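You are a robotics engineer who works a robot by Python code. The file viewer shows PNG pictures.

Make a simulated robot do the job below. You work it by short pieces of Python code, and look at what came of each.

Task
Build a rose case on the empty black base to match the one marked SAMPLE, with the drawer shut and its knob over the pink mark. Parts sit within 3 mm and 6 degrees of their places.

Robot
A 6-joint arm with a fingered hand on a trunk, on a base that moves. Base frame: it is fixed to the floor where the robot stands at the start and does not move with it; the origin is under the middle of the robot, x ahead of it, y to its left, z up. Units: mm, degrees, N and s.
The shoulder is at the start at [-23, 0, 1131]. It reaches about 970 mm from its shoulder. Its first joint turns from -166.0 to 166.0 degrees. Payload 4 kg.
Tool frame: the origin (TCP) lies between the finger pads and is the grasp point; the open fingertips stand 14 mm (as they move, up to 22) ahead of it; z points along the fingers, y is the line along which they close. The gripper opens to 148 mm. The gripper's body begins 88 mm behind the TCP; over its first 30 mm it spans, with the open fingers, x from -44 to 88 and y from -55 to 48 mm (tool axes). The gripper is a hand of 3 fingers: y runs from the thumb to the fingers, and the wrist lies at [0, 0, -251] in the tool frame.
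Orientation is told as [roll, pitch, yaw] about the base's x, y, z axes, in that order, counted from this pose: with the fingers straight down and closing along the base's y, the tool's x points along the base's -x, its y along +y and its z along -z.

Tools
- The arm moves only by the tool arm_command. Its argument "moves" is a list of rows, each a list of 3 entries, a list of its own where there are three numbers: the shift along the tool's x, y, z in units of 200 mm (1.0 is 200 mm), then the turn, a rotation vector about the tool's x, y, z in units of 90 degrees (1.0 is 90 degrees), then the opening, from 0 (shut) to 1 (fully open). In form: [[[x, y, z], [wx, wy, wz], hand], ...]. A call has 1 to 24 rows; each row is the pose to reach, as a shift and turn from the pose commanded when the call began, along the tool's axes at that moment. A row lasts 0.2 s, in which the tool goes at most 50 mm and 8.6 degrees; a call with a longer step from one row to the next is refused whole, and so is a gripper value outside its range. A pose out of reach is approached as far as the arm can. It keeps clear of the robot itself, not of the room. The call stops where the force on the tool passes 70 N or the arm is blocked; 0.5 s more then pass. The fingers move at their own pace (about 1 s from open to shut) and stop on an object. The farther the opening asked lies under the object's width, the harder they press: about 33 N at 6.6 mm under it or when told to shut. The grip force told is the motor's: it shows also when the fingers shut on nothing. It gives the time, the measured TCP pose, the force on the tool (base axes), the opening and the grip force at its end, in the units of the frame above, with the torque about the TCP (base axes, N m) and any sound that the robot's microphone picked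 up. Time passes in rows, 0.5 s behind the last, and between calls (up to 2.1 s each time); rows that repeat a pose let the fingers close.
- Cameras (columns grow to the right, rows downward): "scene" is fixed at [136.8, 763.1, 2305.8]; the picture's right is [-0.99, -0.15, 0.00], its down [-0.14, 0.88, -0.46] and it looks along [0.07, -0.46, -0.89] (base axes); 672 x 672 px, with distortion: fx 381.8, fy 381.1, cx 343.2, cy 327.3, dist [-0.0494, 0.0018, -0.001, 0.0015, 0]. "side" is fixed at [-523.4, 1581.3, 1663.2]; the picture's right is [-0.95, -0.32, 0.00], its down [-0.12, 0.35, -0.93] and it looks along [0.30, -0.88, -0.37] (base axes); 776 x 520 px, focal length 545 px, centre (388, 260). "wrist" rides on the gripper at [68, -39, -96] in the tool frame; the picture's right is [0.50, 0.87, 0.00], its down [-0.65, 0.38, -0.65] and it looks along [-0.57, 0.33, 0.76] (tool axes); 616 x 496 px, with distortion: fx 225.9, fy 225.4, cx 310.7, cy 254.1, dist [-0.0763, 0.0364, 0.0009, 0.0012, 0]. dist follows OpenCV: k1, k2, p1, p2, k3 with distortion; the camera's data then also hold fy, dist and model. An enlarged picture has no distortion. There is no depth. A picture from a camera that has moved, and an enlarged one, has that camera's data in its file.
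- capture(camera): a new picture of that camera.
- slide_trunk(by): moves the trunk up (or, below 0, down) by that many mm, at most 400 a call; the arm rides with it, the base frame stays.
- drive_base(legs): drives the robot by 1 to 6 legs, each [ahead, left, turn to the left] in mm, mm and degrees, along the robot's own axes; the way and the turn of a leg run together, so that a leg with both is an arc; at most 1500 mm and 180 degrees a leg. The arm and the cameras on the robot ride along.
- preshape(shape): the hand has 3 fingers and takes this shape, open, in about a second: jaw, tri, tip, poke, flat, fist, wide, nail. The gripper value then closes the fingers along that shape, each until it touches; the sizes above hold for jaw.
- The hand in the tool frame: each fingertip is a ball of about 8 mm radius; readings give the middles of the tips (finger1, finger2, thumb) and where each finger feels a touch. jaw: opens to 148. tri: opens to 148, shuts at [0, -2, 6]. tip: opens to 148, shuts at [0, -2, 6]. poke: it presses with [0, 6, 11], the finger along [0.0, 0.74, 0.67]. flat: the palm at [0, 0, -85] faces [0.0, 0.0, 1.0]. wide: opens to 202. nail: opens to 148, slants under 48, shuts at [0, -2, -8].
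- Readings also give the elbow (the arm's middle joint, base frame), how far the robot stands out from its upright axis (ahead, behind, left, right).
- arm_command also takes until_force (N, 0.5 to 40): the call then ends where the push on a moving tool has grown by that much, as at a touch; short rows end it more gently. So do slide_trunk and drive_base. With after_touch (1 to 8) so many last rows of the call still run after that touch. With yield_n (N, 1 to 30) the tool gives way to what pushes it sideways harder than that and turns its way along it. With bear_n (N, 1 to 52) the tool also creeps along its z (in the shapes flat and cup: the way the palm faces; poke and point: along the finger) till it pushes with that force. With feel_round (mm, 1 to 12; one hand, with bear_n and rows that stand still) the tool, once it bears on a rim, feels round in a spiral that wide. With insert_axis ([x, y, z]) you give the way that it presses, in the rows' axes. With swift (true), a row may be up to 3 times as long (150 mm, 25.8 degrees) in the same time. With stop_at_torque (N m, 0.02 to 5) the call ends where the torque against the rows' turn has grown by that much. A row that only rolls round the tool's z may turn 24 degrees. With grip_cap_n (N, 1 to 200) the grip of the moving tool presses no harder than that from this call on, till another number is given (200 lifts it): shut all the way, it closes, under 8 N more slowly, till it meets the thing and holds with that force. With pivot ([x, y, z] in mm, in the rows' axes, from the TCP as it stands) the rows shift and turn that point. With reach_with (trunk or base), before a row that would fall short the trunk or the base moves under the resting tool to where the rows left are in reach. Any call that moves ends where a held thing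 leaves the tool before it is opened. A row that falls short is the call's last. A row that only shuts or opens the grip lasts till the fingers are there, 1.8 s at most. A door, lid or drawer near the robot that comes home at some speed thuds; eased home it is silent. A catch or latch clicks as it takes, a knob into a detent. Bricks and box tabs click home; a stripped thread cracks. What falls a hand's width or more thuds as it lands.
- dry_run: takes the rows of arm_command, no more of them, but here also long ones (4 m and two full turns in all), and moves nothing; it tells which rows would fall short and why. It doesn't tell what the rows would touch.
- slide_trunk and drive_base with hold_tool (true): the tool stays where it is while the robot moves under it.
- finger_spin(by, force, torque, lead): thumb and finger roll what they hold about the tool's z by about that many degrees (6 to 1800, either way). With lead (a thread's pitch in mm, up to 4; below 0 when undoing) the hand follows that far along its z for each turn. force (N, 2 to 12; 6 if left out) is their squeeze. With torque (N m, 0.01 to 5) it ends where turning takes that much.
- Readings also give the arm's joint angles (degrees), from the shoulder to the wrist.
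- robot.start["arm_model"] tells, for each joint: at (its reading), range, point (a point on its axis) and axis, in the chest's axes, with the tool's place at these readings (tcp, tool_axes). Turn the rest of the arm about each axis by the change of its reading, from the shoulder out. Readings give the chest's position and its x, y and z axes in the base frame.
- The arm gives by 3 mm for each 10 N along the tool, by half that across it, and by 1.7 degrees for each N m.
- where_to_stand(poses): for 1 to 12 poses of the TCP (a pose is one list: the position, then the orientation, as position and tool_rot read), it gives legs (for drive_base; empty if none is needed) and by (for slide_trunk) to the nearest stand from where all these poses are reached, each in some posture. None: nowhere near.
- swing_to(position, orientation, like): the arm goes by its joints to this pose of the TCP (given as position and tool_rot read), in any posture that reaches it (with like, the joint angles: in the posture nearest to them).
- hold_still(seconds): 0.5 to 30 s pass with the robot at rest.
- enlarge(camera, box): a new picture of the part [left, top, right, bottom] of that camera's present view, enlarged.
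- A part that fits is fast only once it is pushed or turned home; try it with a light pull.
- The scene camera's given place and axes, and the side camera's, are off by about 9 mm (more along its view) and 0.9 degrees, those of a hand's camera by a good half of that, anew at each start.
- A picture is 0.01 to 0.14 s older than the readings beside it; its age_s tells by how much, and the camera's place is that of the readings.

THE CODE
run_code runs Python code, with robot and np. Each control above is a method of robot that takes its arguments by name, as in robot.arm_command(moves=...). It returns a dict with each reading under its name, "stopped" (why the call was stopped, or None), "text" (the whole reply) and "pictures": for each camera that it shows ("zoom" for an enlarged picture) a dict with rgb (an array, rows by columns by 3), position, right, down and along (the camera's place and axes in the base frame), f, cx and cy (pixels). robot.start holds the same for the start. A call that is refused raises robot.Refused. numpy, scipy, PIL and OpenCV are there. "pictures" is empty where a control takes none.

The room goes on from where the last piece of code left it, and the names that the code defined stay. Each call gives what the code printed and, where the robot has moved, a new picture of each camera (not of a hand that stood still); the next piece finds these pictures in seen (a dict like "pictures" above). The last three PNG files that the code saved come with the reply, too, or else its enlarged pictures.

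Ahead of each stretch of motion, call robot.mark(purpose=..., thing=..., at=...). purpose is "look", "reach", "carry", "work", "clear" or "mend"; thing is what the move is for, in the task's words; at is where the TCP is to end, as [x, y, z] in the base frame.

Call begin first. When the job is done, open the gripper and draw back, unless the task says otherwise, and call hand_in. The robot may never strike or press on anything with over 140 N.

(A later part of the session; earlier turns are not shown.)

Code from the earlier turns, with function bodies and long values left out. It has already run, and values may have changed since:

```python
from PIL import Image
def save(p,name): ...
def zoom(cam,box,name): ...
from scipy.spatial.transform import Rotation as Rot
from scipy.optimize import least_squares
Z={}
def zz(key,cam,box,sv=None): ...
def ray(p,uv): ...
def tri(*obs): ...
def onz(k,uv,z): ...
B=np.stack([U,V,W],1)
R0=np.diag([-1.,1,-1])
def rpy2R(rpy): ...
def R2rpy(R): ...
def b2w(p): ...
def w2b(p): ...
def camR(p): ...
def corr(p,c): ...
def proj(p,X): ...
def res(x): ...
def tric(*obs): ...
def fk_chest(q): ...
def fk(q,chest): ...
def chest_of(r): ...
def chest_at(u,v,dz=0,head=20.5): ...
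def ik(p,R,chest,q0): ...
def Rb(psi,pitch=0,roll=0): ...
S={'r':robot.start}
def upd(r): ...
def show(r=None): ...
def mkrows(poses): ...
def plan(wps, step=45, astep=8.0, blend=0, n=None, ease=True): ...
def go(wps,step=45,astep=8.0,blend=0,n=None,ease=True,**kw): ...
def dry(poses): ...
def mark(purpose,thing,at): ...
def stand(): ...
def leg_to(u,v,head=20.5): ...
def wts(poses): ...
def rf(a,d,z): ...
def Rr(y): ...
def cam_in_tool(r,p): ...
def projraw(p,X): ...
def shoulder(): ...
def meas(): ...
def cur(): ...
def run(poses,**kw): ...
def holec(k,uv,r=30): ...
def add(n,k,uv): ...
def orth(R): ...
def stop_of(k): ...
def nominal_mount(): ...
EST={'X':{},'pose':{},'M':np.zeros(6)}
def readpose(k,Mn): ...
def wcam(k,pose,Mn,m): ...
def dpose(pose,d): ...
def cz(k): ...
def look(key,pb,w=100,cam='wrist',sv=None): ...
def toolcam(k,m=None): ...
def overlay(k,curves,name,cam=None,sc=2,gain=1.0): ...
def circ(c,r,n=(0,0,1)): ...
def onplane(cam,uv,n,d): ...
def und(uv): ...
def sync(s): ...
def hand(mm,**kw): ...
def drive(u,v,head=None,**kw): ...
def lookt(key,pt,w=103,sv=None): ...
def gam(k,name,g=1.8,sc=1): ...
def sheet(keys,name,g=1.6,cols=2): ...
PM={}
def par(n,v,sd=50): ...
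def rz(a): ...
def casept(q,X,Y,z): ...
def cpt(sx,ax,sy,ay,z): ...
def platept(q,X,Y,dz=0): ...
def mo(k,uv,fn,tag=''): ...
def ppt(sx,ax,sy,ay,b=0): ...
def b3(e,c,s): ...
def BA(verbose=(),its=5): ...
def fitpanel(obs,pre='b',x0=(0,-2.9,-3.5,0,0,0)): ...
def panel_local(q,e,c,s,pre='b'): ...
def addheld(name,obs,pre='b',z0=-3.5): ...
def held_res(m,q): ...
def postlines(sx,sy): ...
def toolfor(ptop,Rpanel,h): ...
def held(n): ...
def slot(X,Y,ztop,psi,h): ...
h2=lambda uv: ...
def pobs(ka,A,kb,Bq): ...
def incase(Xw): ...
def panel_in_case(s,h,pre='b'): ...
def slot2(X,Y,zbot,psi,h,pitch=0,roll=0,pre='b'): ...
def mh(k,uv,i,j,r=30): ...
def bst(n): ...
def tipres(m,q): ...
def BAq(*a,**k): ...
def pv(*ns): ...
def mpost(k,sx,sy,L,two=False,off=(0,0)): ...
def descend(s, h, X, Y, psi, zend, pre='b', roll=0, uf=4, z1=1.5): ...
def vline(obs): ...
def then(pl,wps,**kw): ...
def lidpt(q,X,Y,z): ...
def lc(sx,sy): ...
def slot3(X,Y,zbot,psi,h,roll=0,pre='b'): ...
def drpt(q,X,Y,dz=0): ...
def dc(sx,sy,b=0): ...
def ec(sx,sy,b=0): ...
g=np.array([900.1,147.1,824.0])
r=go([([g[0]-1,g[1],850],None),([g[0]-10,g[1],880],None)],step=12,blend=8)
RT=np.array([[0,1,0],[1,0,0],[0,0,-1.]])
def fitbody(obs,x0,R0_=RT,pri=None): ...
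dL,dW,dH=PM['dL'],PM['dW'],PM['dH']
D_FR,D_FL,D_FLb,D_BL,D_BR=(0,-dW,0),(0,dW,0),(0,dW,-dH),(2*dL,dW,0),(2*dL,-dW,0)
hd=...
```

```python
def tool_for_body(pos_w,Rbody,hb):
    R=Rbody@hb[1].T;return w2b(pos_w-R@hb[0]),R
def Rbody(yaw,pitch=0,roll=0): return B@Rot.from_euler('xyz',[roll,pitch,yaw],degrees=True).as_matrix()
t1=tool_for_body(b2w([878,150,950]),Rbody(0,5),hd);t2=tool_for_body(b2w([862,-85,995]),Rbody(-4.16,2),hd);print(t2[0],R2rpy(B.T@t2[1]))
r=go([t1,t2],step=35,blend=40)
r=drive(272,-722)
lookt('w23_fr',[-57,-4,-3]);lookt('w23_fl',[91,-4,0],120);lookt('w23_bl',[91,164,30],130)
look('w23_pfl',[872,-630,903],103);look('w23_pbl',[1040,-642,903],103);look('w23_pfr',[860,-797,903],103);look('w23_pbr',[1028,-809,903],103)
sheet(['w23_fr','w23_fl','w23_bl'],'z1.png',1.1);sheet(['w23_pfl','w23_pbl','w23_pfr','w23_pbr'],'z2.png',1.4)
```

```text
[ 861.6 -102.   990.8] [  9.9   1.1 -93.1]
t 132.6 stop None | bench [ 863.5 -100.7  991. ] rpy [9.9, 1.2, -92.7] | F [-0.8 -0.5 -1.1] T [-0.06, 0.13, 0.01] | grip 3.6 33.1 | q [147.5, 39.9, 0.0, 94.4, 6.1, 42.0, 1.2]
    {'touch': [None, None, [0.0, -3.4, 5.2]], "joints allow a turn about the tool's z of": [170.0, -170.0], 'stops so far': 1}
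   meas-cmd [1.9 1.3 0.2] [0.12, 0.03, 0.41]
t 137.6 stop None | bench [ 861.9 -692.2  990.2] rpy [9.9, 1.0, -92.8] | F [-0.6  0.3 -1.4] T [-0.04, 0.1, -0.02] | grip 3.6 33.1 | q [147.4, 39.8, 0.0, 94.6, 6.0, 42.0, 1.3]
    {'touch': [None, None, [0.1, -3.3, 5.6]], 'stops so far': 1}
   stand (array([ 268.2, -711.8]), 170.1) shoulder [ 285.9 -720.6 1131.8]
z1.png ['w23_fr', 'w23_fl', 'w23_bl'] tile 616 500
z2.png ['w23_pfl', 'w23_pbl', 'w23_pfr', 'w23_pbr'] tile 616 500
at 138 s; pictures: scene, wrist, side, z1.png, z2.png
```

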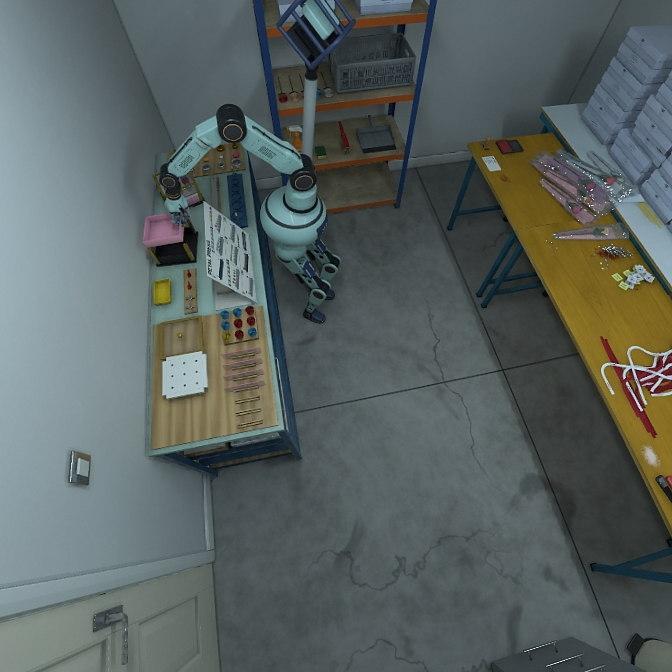

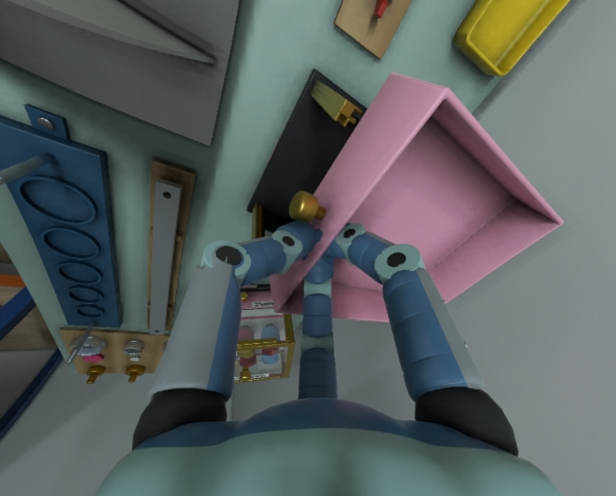

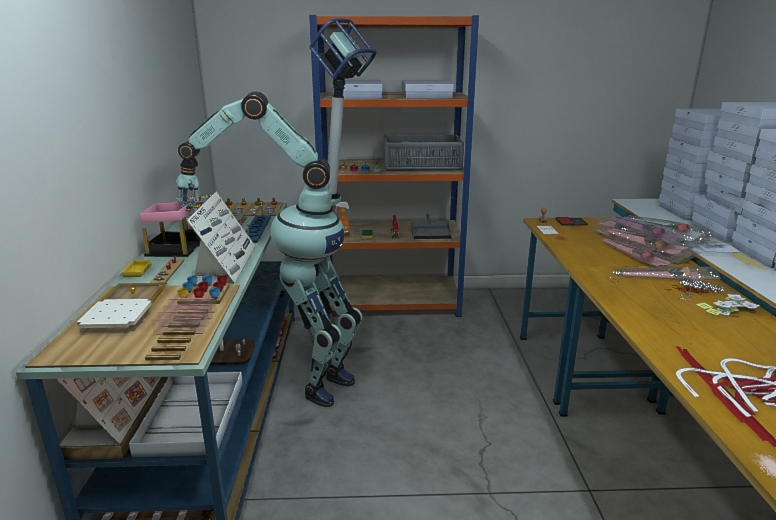

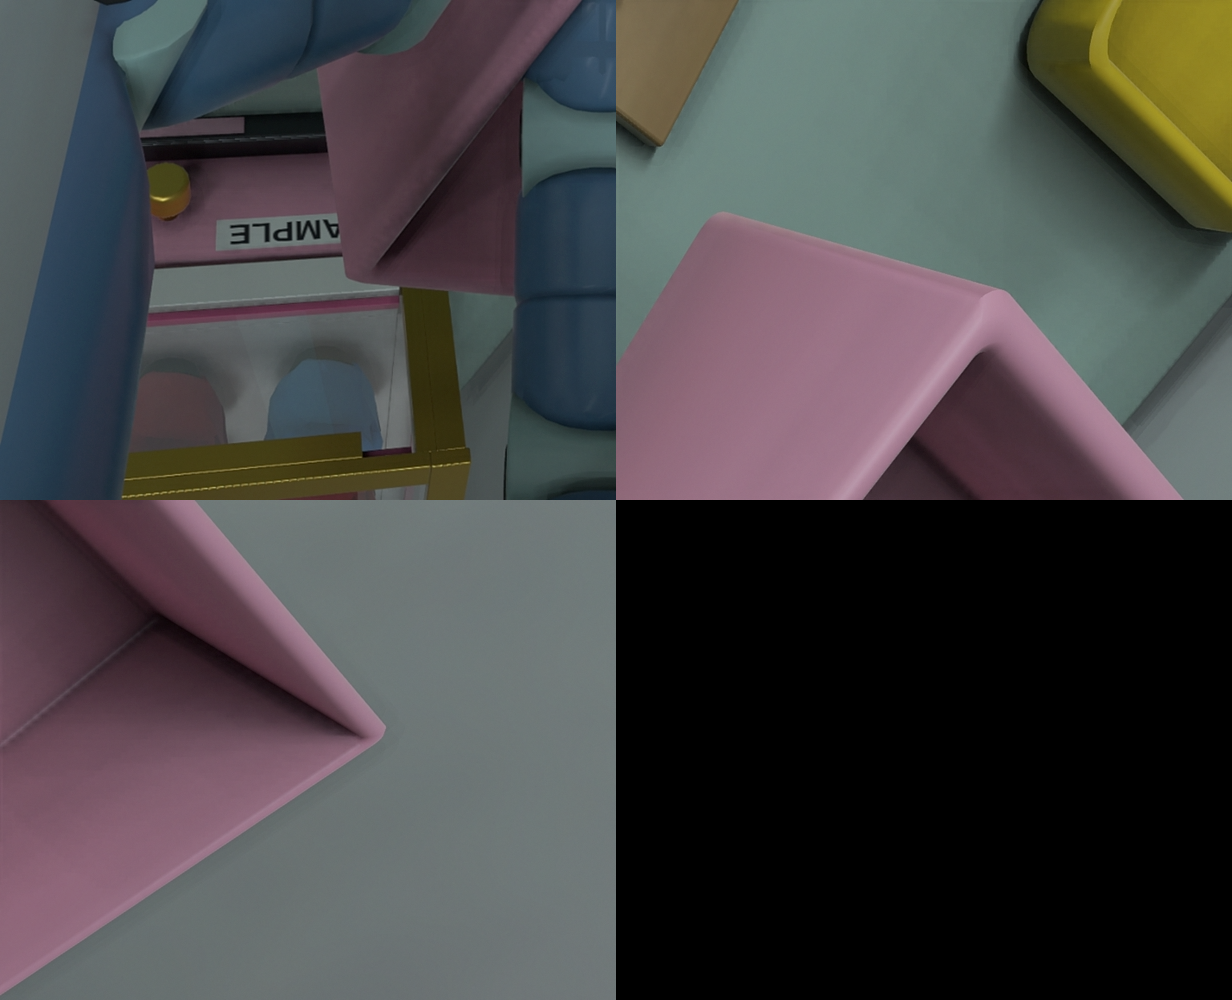

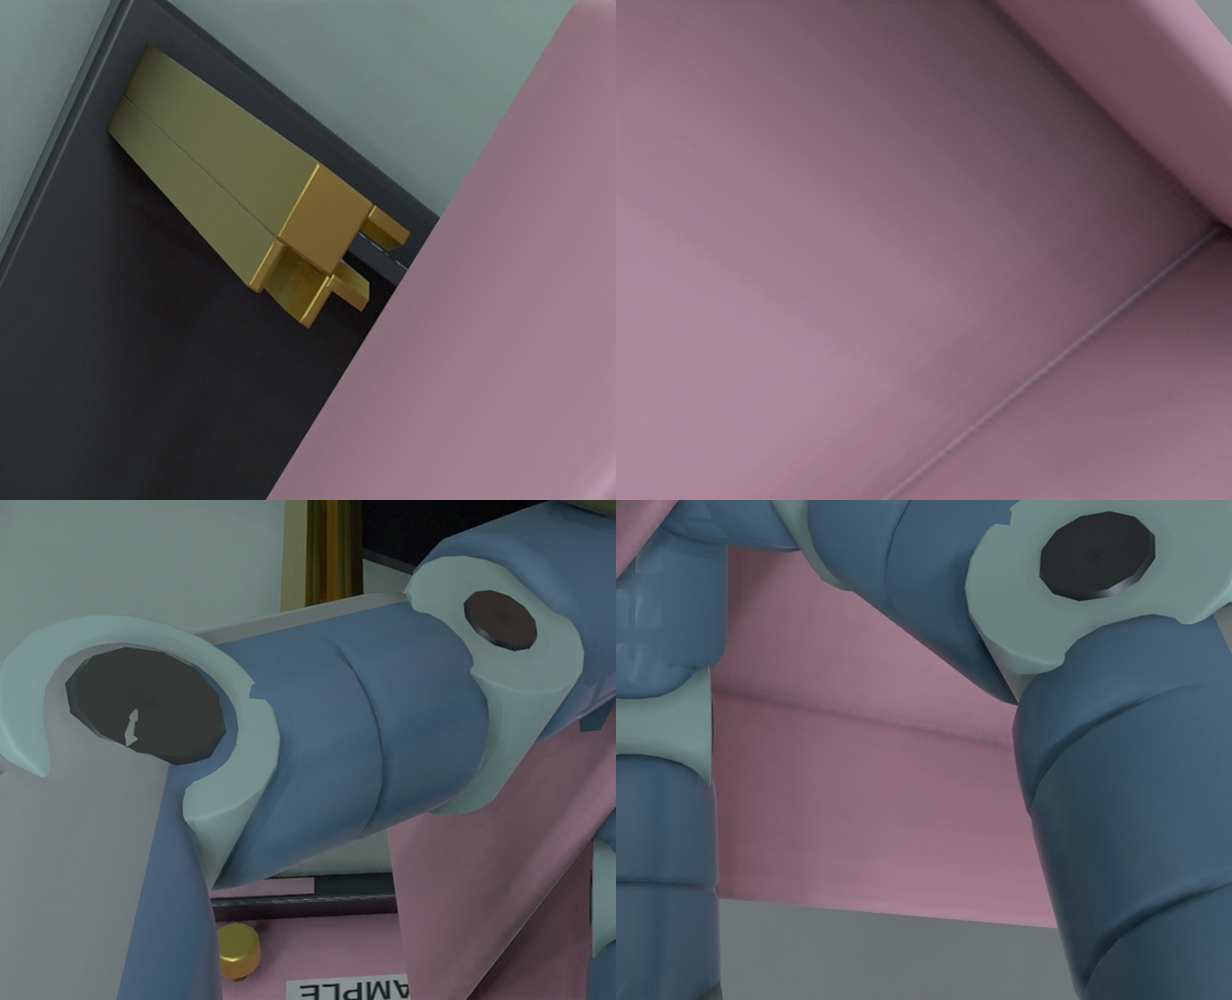

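```python
hd=fitbody([('w23_fr',(346,276),D_FR),('w23_fl',(383,289),D_FL),('w23_fl',(102,211),D_FLb),('w23_bl',(386,230),D_BL)],[17,0,-3,13,0,0])
mpost('w23_pfl',-1,1,[('ao','ao',(319,162)),('ao','af',(249,288)),('af','ao',(410,235)),('ai','af',(309,329)),('af','ai',(361,311)),('ao','ao','zb',(148,43)),('ao','af','zb',(107,131))])
BAq(['w23_pfl'],its=3)
def body_in_case(pose,hb,pts):
    p,R=pose
    for X in pts: print('  ',np.round(X,0).tolist(),np.round(incase(p+R@(hb[0]+hb[1]@np.array(X,float))),1).tolist())
DB=[(0,dW,-dH),(0,-dW,-dH),(2*dL,dW,-dH),(2*dL,-dW,-dH),(2*dL,0,0),(0,0,0)]
body_in_case(EST['pose']['w23'],hd,DB)
def dr_t(Xf,ztop,pitch): return tool_for_body(casept(PM,Xf,0,ztop),Rbody(PM['cyaw'],pitch),hd)
for t in (dr_t(-87,965,4),dr_t(-87,830,2)):
    print(t[0],R2rpy(B.T@t[1]),'wrist',t[0]+w2b(t[1]@[0,0,-251]));body_in_case((b2w(t[0]),t[1]),hd,DB)
```

```text
body in tool [17.18, 0.77, -3.55, 14.4, -1.65, 0.75] sd [0.07, 0.08, 0.13, 0.07, 0.09, 0.04] res [ 1.   1.  -1.6  0.2  1.7 -1.5 -0.5  0.8]
cost 183.0 n 343 M [3.72, -4.59, -3.0, 0.35, -0.26, 0.4] sd [0.23, 0.18, 1.33, 0.03, 0.03, 0.03]
w20 [837.6 160.2 846.1] [-0.18, -0.07, -89.32] d [0.37, 0.39, -0.03, 0.04, -0.04, -0.02]
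w23 [ 860.7 -692.7  990.2] [9.82, 1.02, -92.87] d [-0.59, -1.39, -0.25, 0.0, 0.05, 0.01]
   s_hand tip2 [132. 560.] [ 4.7 -0.7]
   s_draw D [114. 622.] [5.8 0.7]
   w23_pfl P [319. 162.] [-0.4  1.8]
   w23_pfl P [249. 288.] [-0.6 -0.6]
   w23_pfl P [410. 235.] [-0.1 -0.5]
   w23_pfl P [309. 329.] [-0.5  0.1]
   w23_pfl P [361. 311.] [0.7 0.8]
   w23_pfl P [148.  43.] [0.1 0. ]
   w23_pfl P [107. 131.] [ 0.  -1.7]
   [0.0, 74.0, -40.0] [-95.1, 111.2, 953.2]
   [0.0, -74.0, -40.0] [-94.0, -36.5, 954.7]
   [169.0, 74.0, -40.0] [72.9, 112.4, 939.7]
   [169.0, -74.0, -40.0] [74.1, -35.4, 941.3]
   [169.0, 0.0, 0.0] [76.7, 38.9, 980.7]
   [0, 0, 0] [-91.3, 37.7, 994.1]
[ 862.2 -730.6  960.9] [ 10.4   1.6 -93.3] wrist [ 816.5 -734.9 1207.7]
   [0.0, 74.0, -40.0] [-89.8, 73.9, 924.8]
   [0.0, -74.0, -40.0] [-89.8, -73.9, 924.8]
   [169.0, 74.0, -40.0] [78.4, 73.9, 913.0]
   [169.0, -74.0, -40.0] [78.4, -73.9, 913.0]
   [169.0, 0.0, 0.0] [81.2, 0.0, 953.2]
   [0, 0, 0] [-87.0, 0.0, 965.0]
[ 862.4 -730.6  825.9] [ 12.4   1.6 -93.3] wrist [ 808.1 -734.3 1070.9]
   [0.0, 74.0, -40.0] [-88.4, 73.9, 789.7]
   [0.0, -74.0, -40.0] [-88.4, -73.9, 789.7]
   [169.0, 74.0, -40.0] [80.1, 73.9, 783.8]
   [169.0, -74.0, -40.0] [80.1, -73.9, 783.8]
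   [169.0, 0.0, 0.0] [81.5, 0.0, 824.1]
   [0, 0, 0] [-87.0, 0.0, 830.0]
at 138 s; pictures: none, as the robot has not moved
```

```python
sync('w23')
a=dr_t(-89,975,3.5);b=dr_t(-89,958,3.5)
pl=plan([a],step=18);pl=then(pl,[b],step=7)
r=run(pl)
lookt('w24_fr',[-57,-4,-3]);lookt('w24_fl',[91,-4,0],120);lookt('w24_bl',[91,164,30],130)
look('w24_pfl',[872,-630,895],103);look('w24_pfr',[860,-797,903],103)
sheet(['w24_fr','w24_fl','w24_bl','w24_pfl'],'z1.png',1.3)
```

```text
t 139.5 stop None | bench [ 861.6 -732.2  953.7] rpy [11.0, 1.5, -93.3] | F [ 0.9  1.3 -1.7] T [0.03, 0.11, -0.02] | grip 3.6 32.8 | q [151.4, 42.6, 0.0, 97.5, 8.0, 35.6, -4.2]
    {'touch': [None, None, [0.1, -3.4, 5.7]], "joints allow a turn about the tool's z of": [170.0, -160.0], 'stops so far': 1}
   meas-cmd [ 1.4 -1.7 -0.2] [-0.1, -0.08, -0.01]
z1.png ['w24_fr', 'w24_fl', 'w24_bl', 'w24_pfl'] tile 616 500
at 140 s; pictures: scene, wrist, side, z1.png
```

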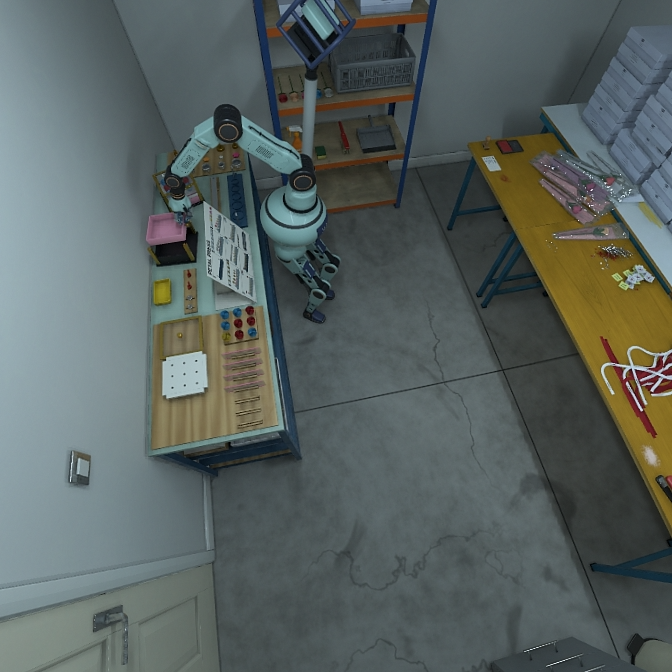

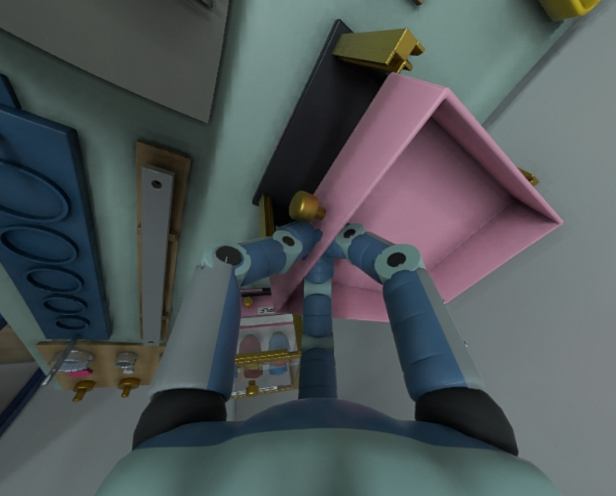

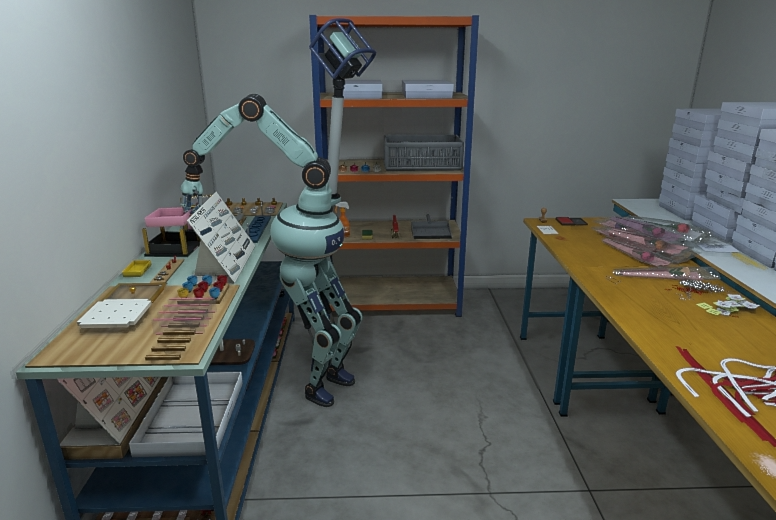

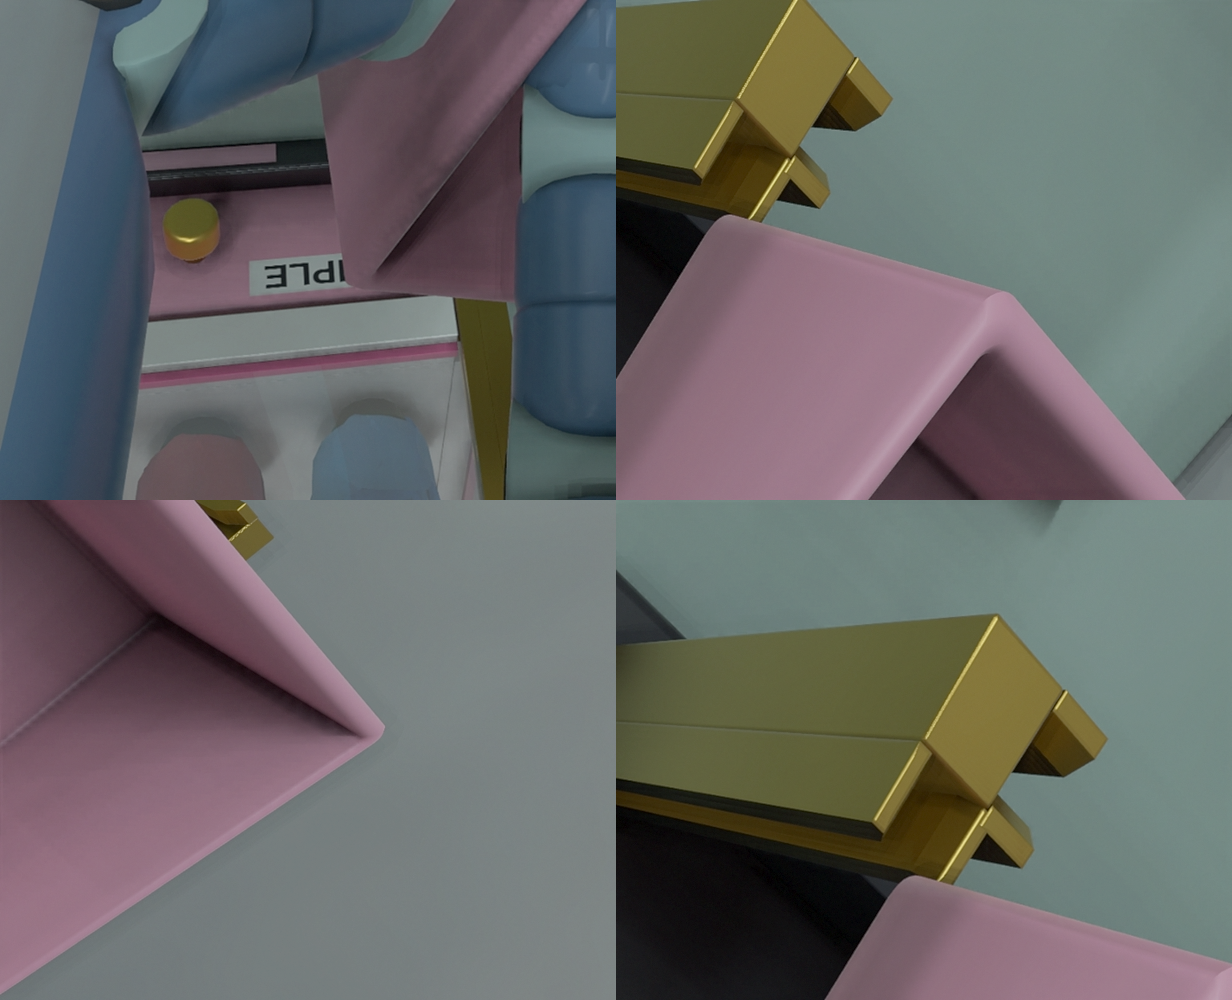

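```python
mpost('w24_pfl',-1,1,[('ao','ao',(997,613)),('ao','ac',(922,739)),('ao','af',(871,822)),('af','ao',(1108,740)),('ac','ao',(1065,690)),('ac','ac',(989,808)),('af','ai',(1026,866))],off=(616,500))
mpost('w24_bl',1,1,[('ao','ao',(273,37))])
BAq(['w24_bl'],its=3)
hd=fitbody([('w24_fr',(346,283),D_FR),('w24_fl',(387,292),D_FL),('w24_fl',(106,214),D_FLb),('w24_bl',(385,230),D_BL)],[17,0,-3,13,0,0])
body_in_case(EST['pose']['w24'],hd,DB)
```

```text
cost 190.9 n 351 M [3.65, -4.68, -3.78, 0.35, -0.24, 0.4] sd [0.22, 0.18, 1.29, 0.03, 0.03, 0.03]
w23 [ 861.  -692.8  990.3] [9.83, 1.02, -92.87] d [-0.31, -1.34, -0.16, 0.0, 0.04, 0.01]
w24 [ 860.6 -731.3  953.9] [11.0, 1.55, -93.2] d [-1.17, -0.11, 0.15, 0.02, -0.04, 0.1]
   s_hand tip2 [132. 560.] [ 4.7 -0.5]
   s_draw D [114. 622.] [5.8 0.8]
   w24_bl P [273.  37.] [1.8 0.1]
body in tool [16.8, 0.73, -5.32, 14.47, -1.64, 0.71] sd [0.07, 0.08, 0.13, 0.07, 0.09, 0.04] res [ 0.5  1.4 -2.5  0.1  3.3 -1.4 -0.5  0.1]
   [0.0, 74.0, -40.0] [-91.7, 72.7, 919.4]
   [0.0, -74.0, -40.0] [-91.4, -75.0, 919.5]
   [169.0, 74.0, -40.0] [76.6, 73.1, 909.2]
   [169.0, -74.0, -40.0] [76.9, -74.6, 909.3]
   [169.0, 0.0, 0.0] [79.2, -0.7, 949.5]
   [0, 0, 0] [-89.1, -1.1, 959.7]
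at 140 s; pictures: none, as the robot has not moved
```

```python
sync('w24');p=w2b(EST['pose']['w24'][0]);R=EST['pose']['w24'][1];ey=rz(PM['cyaw'])@[0,1,0]
dz=PM['zb']-919.4
pl=plan([(p+1.2*ey+[0,0,-6],R)],n=2,ease=False)
pl=then(pl,[(p+1.2*ey+[0,0,dz-3],R)],n=22,ease=False);print('seat',p[2]+dz)
r=run(pl,until_force=4)
lookt('w25_fr',[-57,-4,-3]);lookt('w25_fl',[91,-4,0],160);lookt('w25_bl',[91,164,30],130);look('s_25',[950,-720,830],64,'scene')
sheet(['w25_fr','w25_fl','w25_bl'],'z1.png',1.3);gam('s_25','z2.png',1.3)
```

```text
seat 825.6671138450125
t 145.7 stop stopped in row 24: the force on the tool changed by as much as was asked; the commanded pose now lies on the row's line, as far along as the tool got | bench [ 860.9 -729.1  826.7] rpy [11.1, 1.6, -93.3] | F [-0.2 -0.2 -0.5] T [-0.01, 0.04, 0.02] | grip 3.9 32.8 | q [150.4, 56.1, 0.0, 97.8, 12.5, 21.6, -8.2]
    {'touch': [None, None, [-0.3, -2.9, 5.0]], "joints allow a turn about the tool's z of": [180.0, -160.0], 'stops so far': 1, 'stopped in row 24': "the force on the tool changed by as much as was asked; the commanded pose now lies on the row's line, as far along as the tool got"}
z1.png ['w25_fr', 'w25_fl', 'w25_bl'] tile 616 500
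at 146 s; pictures: scene, wrist, side, z1.png, z2.png
```

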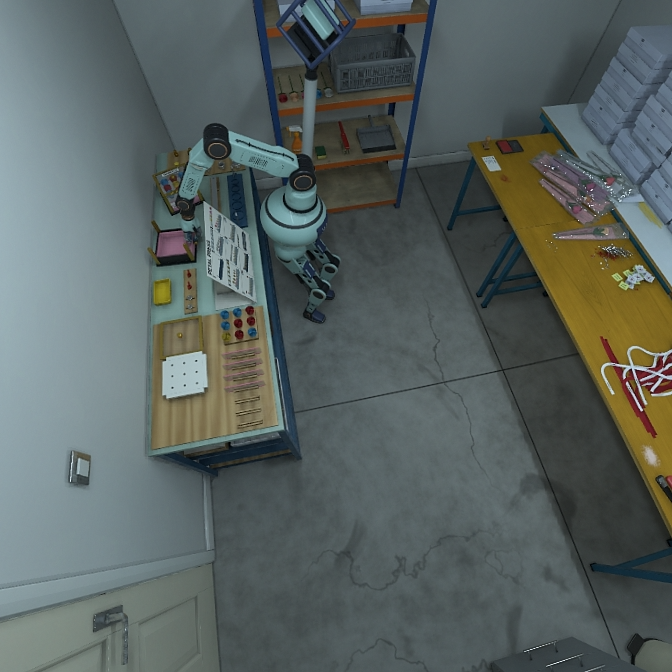

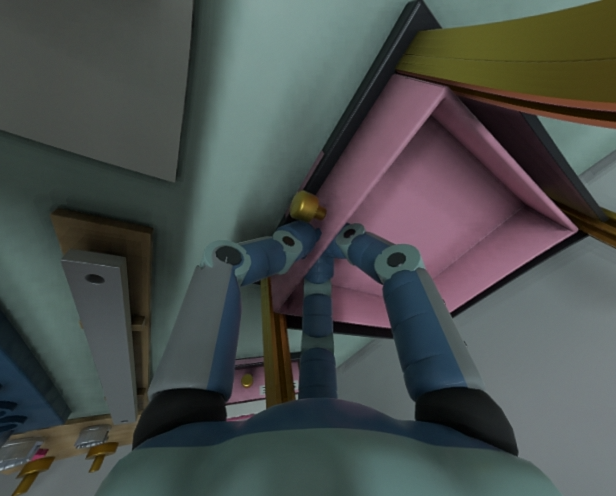

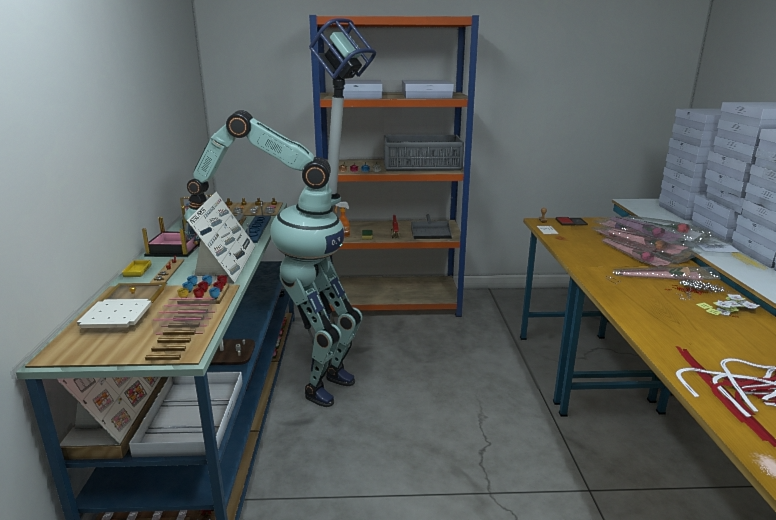

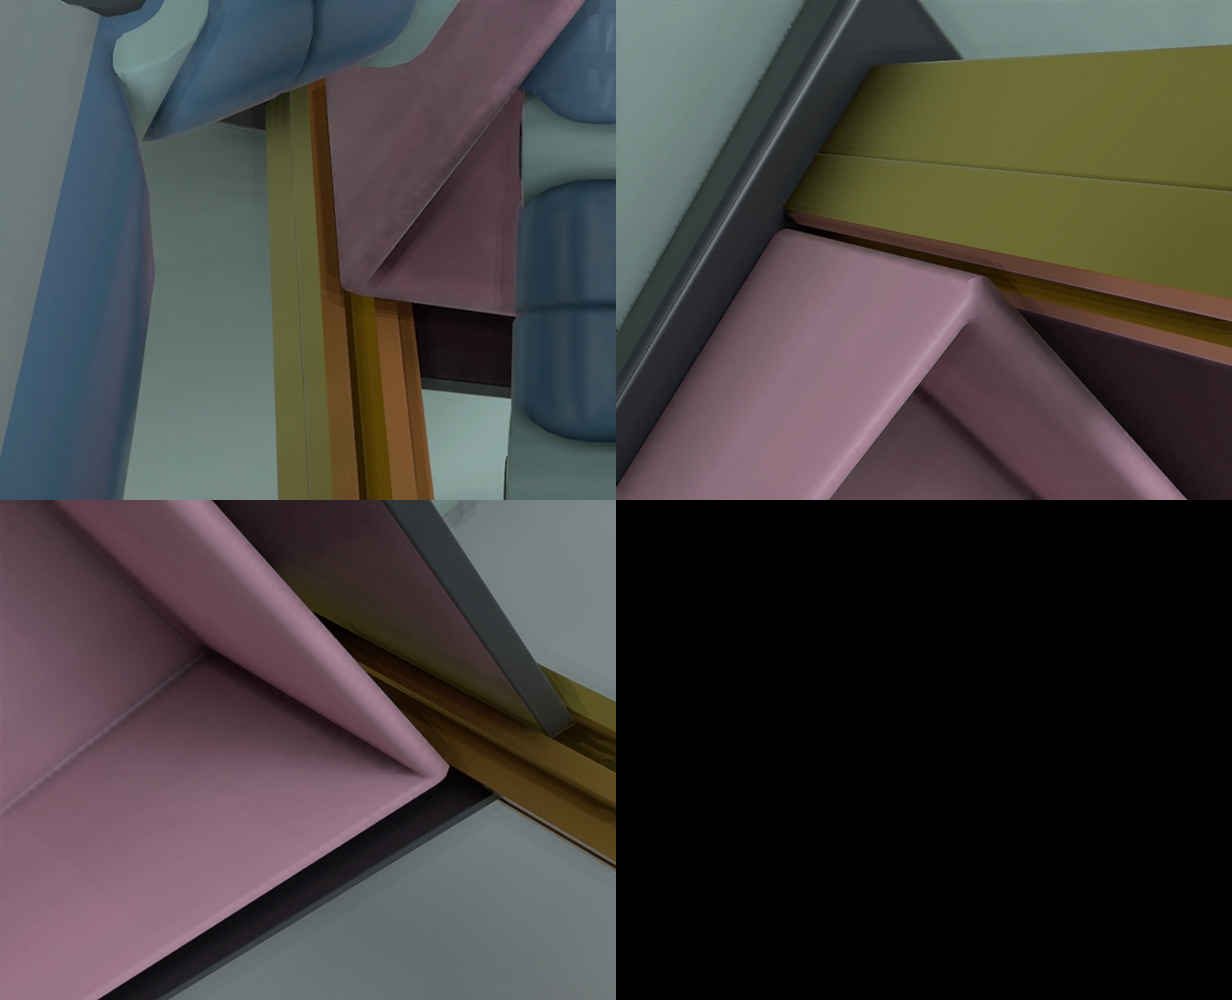

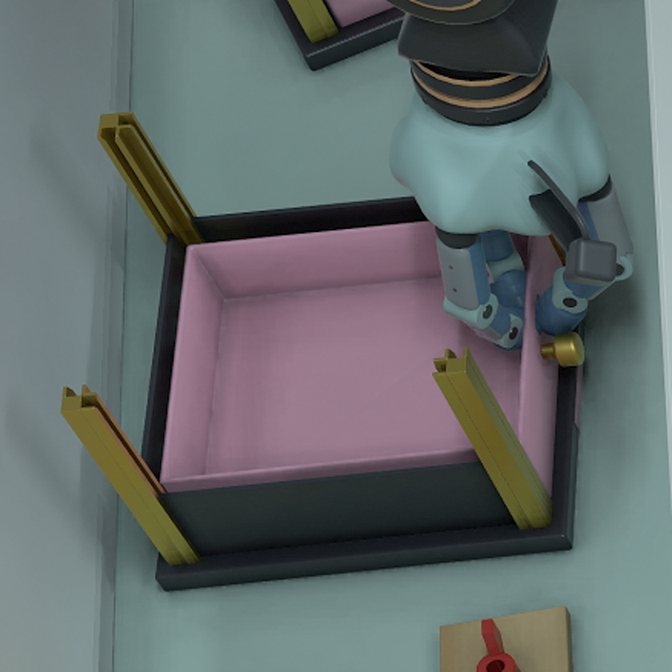

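```python
zz('s_samp2','scene',[165,190,210,222]);p=Z['s_samp2'];save(p,'z1.png');print(p['rgb'].shape)
hd2=fitbody([('w25_fr',(341,290),D_FR),('w25_fl',(361,274),D_FL),('w25_fl',(166,227),D_FLb),('w25_bl',(450,268),D_BL)],[17,0,-3,13,0,0])
body_in_case(readpose('w25_fr',EST['Mn']),hd2,DB)
```

```text
(672, 672, 3)
body in tool [16.8, -0.08, -5.62, 11.27, -1.58, 0.5] sd [0.1, 0.08, 0.14, 0.08, 0.12, 0.04] res [ 0.5  0.   0.1  0.1 -0.6 -0.5 -0.1  0.5]
   [0.0, 74.0, -40.0] [-90.3, 75.6, 792.5]
   [0.0, -74.0, -40.0] [-89.7, -72.1, 792.3]
   [169.0, 74.0, -40.0] [78.3, 76.2, 791.9]
   [169.0, -74.0, -40.0] [78.8, -71.5, 791.7]
   [169.0, 0.0, 0.0] [78.7, 2.3, 832.1]
   [0, 0, 0] [-89.9, 1.7, 832.7]
at 146 s; pictures: z1.png
```

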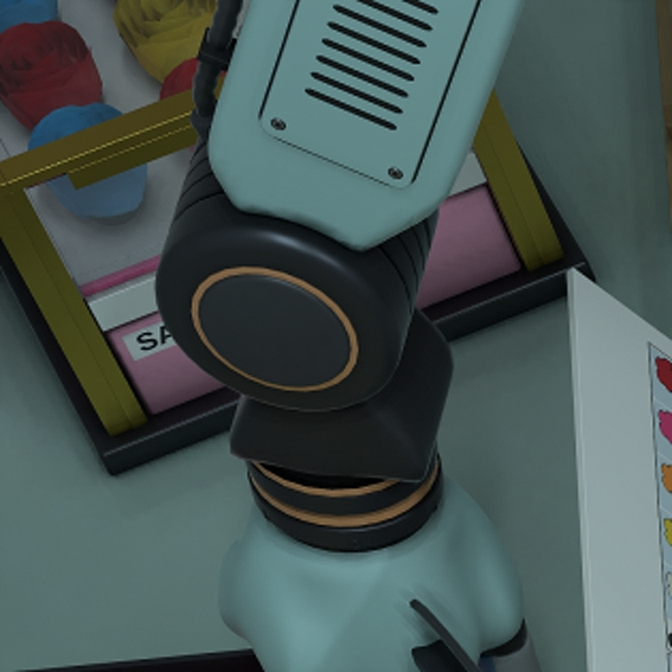

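```python
c=cz('s_samp2');zb=PM['zb'];A_,B_=onz(c,(109,436),zb),onz(c,(562,257),zb);e=(B_-A_)/np.linalg.norm(B_-A_);n=np.cross(e,[0,0,1]);print(zb,np.linalg.norm(B_-A_))
for uv in[(152,416),(521,270)]: d=onz(c,uv,zb+0.5)-A_;print(d@e,d@n)
mark('work','drawer',[867,-730,826])
S['cmd']=None;p=w2b(meas()[0]);ex=rz(PM['cyaw'])@[1,0,0]
r=go([(p+9*ex-0.8*ey,None)],n=6,ease=False,until_force=5)
lookt('w26_fr',[-57,-4,-3]);lookt('w26_fl',[91,-4,0],160);lookt('w26_bl',[91,164,30],130);look('s_26',[950,-720,830],64,'scene')
sheet(['w26_fr','w26_fl','w26_bl'],'z1.png',1.3);gam('s_26','z2.png',1.3)
```

```text
791.1622040177598 181.08163202192102
17.3744857789772 -0.8980691774118384
164.9362018171457 -1.019919250971393
t 147.5 stop stopped in row 6: the force on the tool changed by as much as was asked; the commanded pose now lies on the row's line, as far along as the tool got | bench [ 867.  -731.   826.2] rpy [11.1, 1.6, -93.3] | F [ 0.4 -0.1 -0.5] T [0.02, 0.07, 0.03] | grip 3.9 33.3 | q [150.4, 56.7, 0.0, 96.5, 12.1, 22.4, -7.9]
    {'touch': [None, None, [0.7, -2.7, 5.8]], "joints allow a turn about the tool's z of": [180.0, -160.0], 'stops so far': 1, 'stopped in row 6': "the force on the tool changed by as much as was asked; the commanded pose now lies on the row's line, as far along as the tool got"}
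z1.png ['w26_fr', 'w26_fl', 'w26_bl'] tile 616 500
at 148 s; pictures: scene, wrist, side, z1.png, z2.png
```

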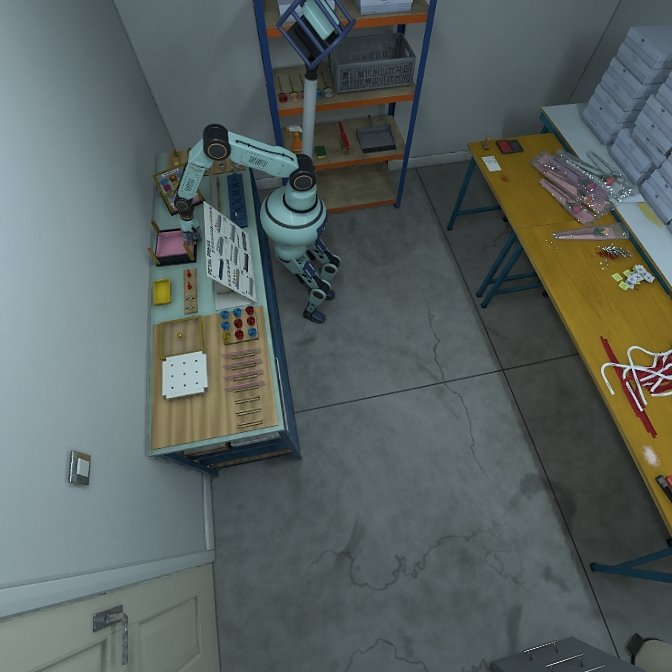

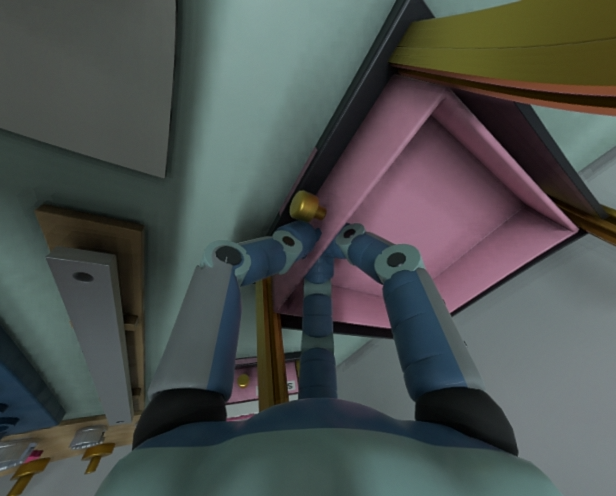

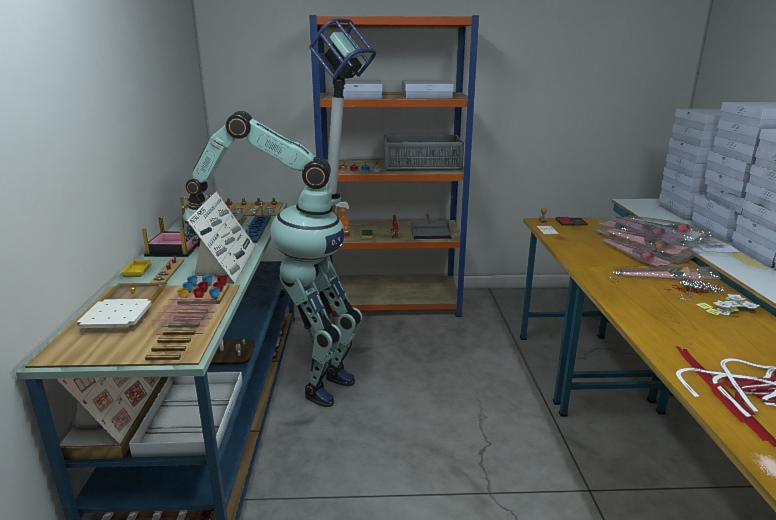

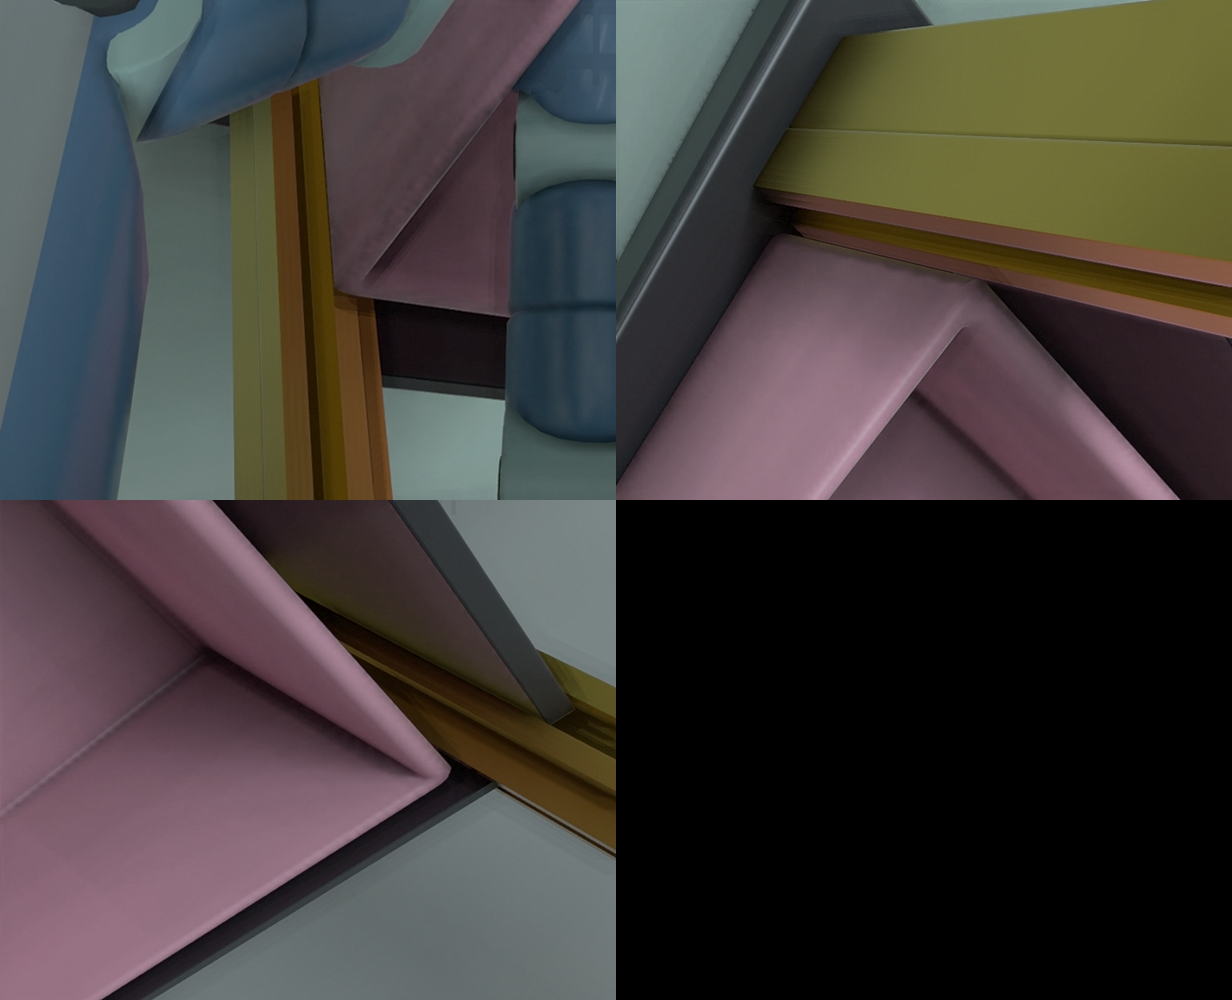

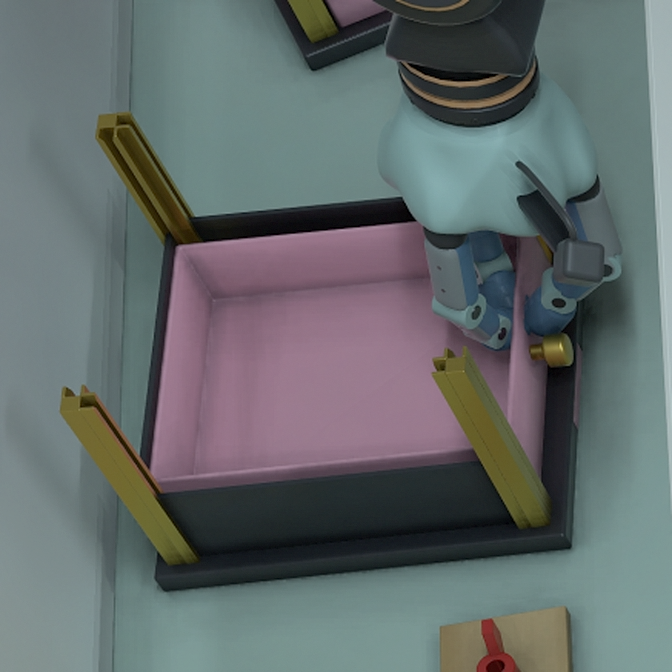

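```python
zb=PM['zb']
print('my base edge highlight',incase(onz(cz('w5_fl'),h2((962,222)),zb-0.3)),incase(onz(cz('w13_fr'),h2((168,155)),zb-0.3)))
gam('w24_fr','z1.png',1.8,2);gam('w0_c','z2.png',1.5,2)
Z['tmp']=dict(Z['s_sample']);a=np.asarray(Z['s_sample']['rgb'])[320:620,200:620];Image.fromarray((255*(a/255)**(1/1.5)).astype(np.uint8)).resize((1260,900),Image.BICUBIC).save('z3.png')
```

```text
my base edge highlight [-96.7  96.1 790.9] [-96.1 -96.1 790.9]
at 148 s; pictures: z1.png, z2.png, z3.png
```

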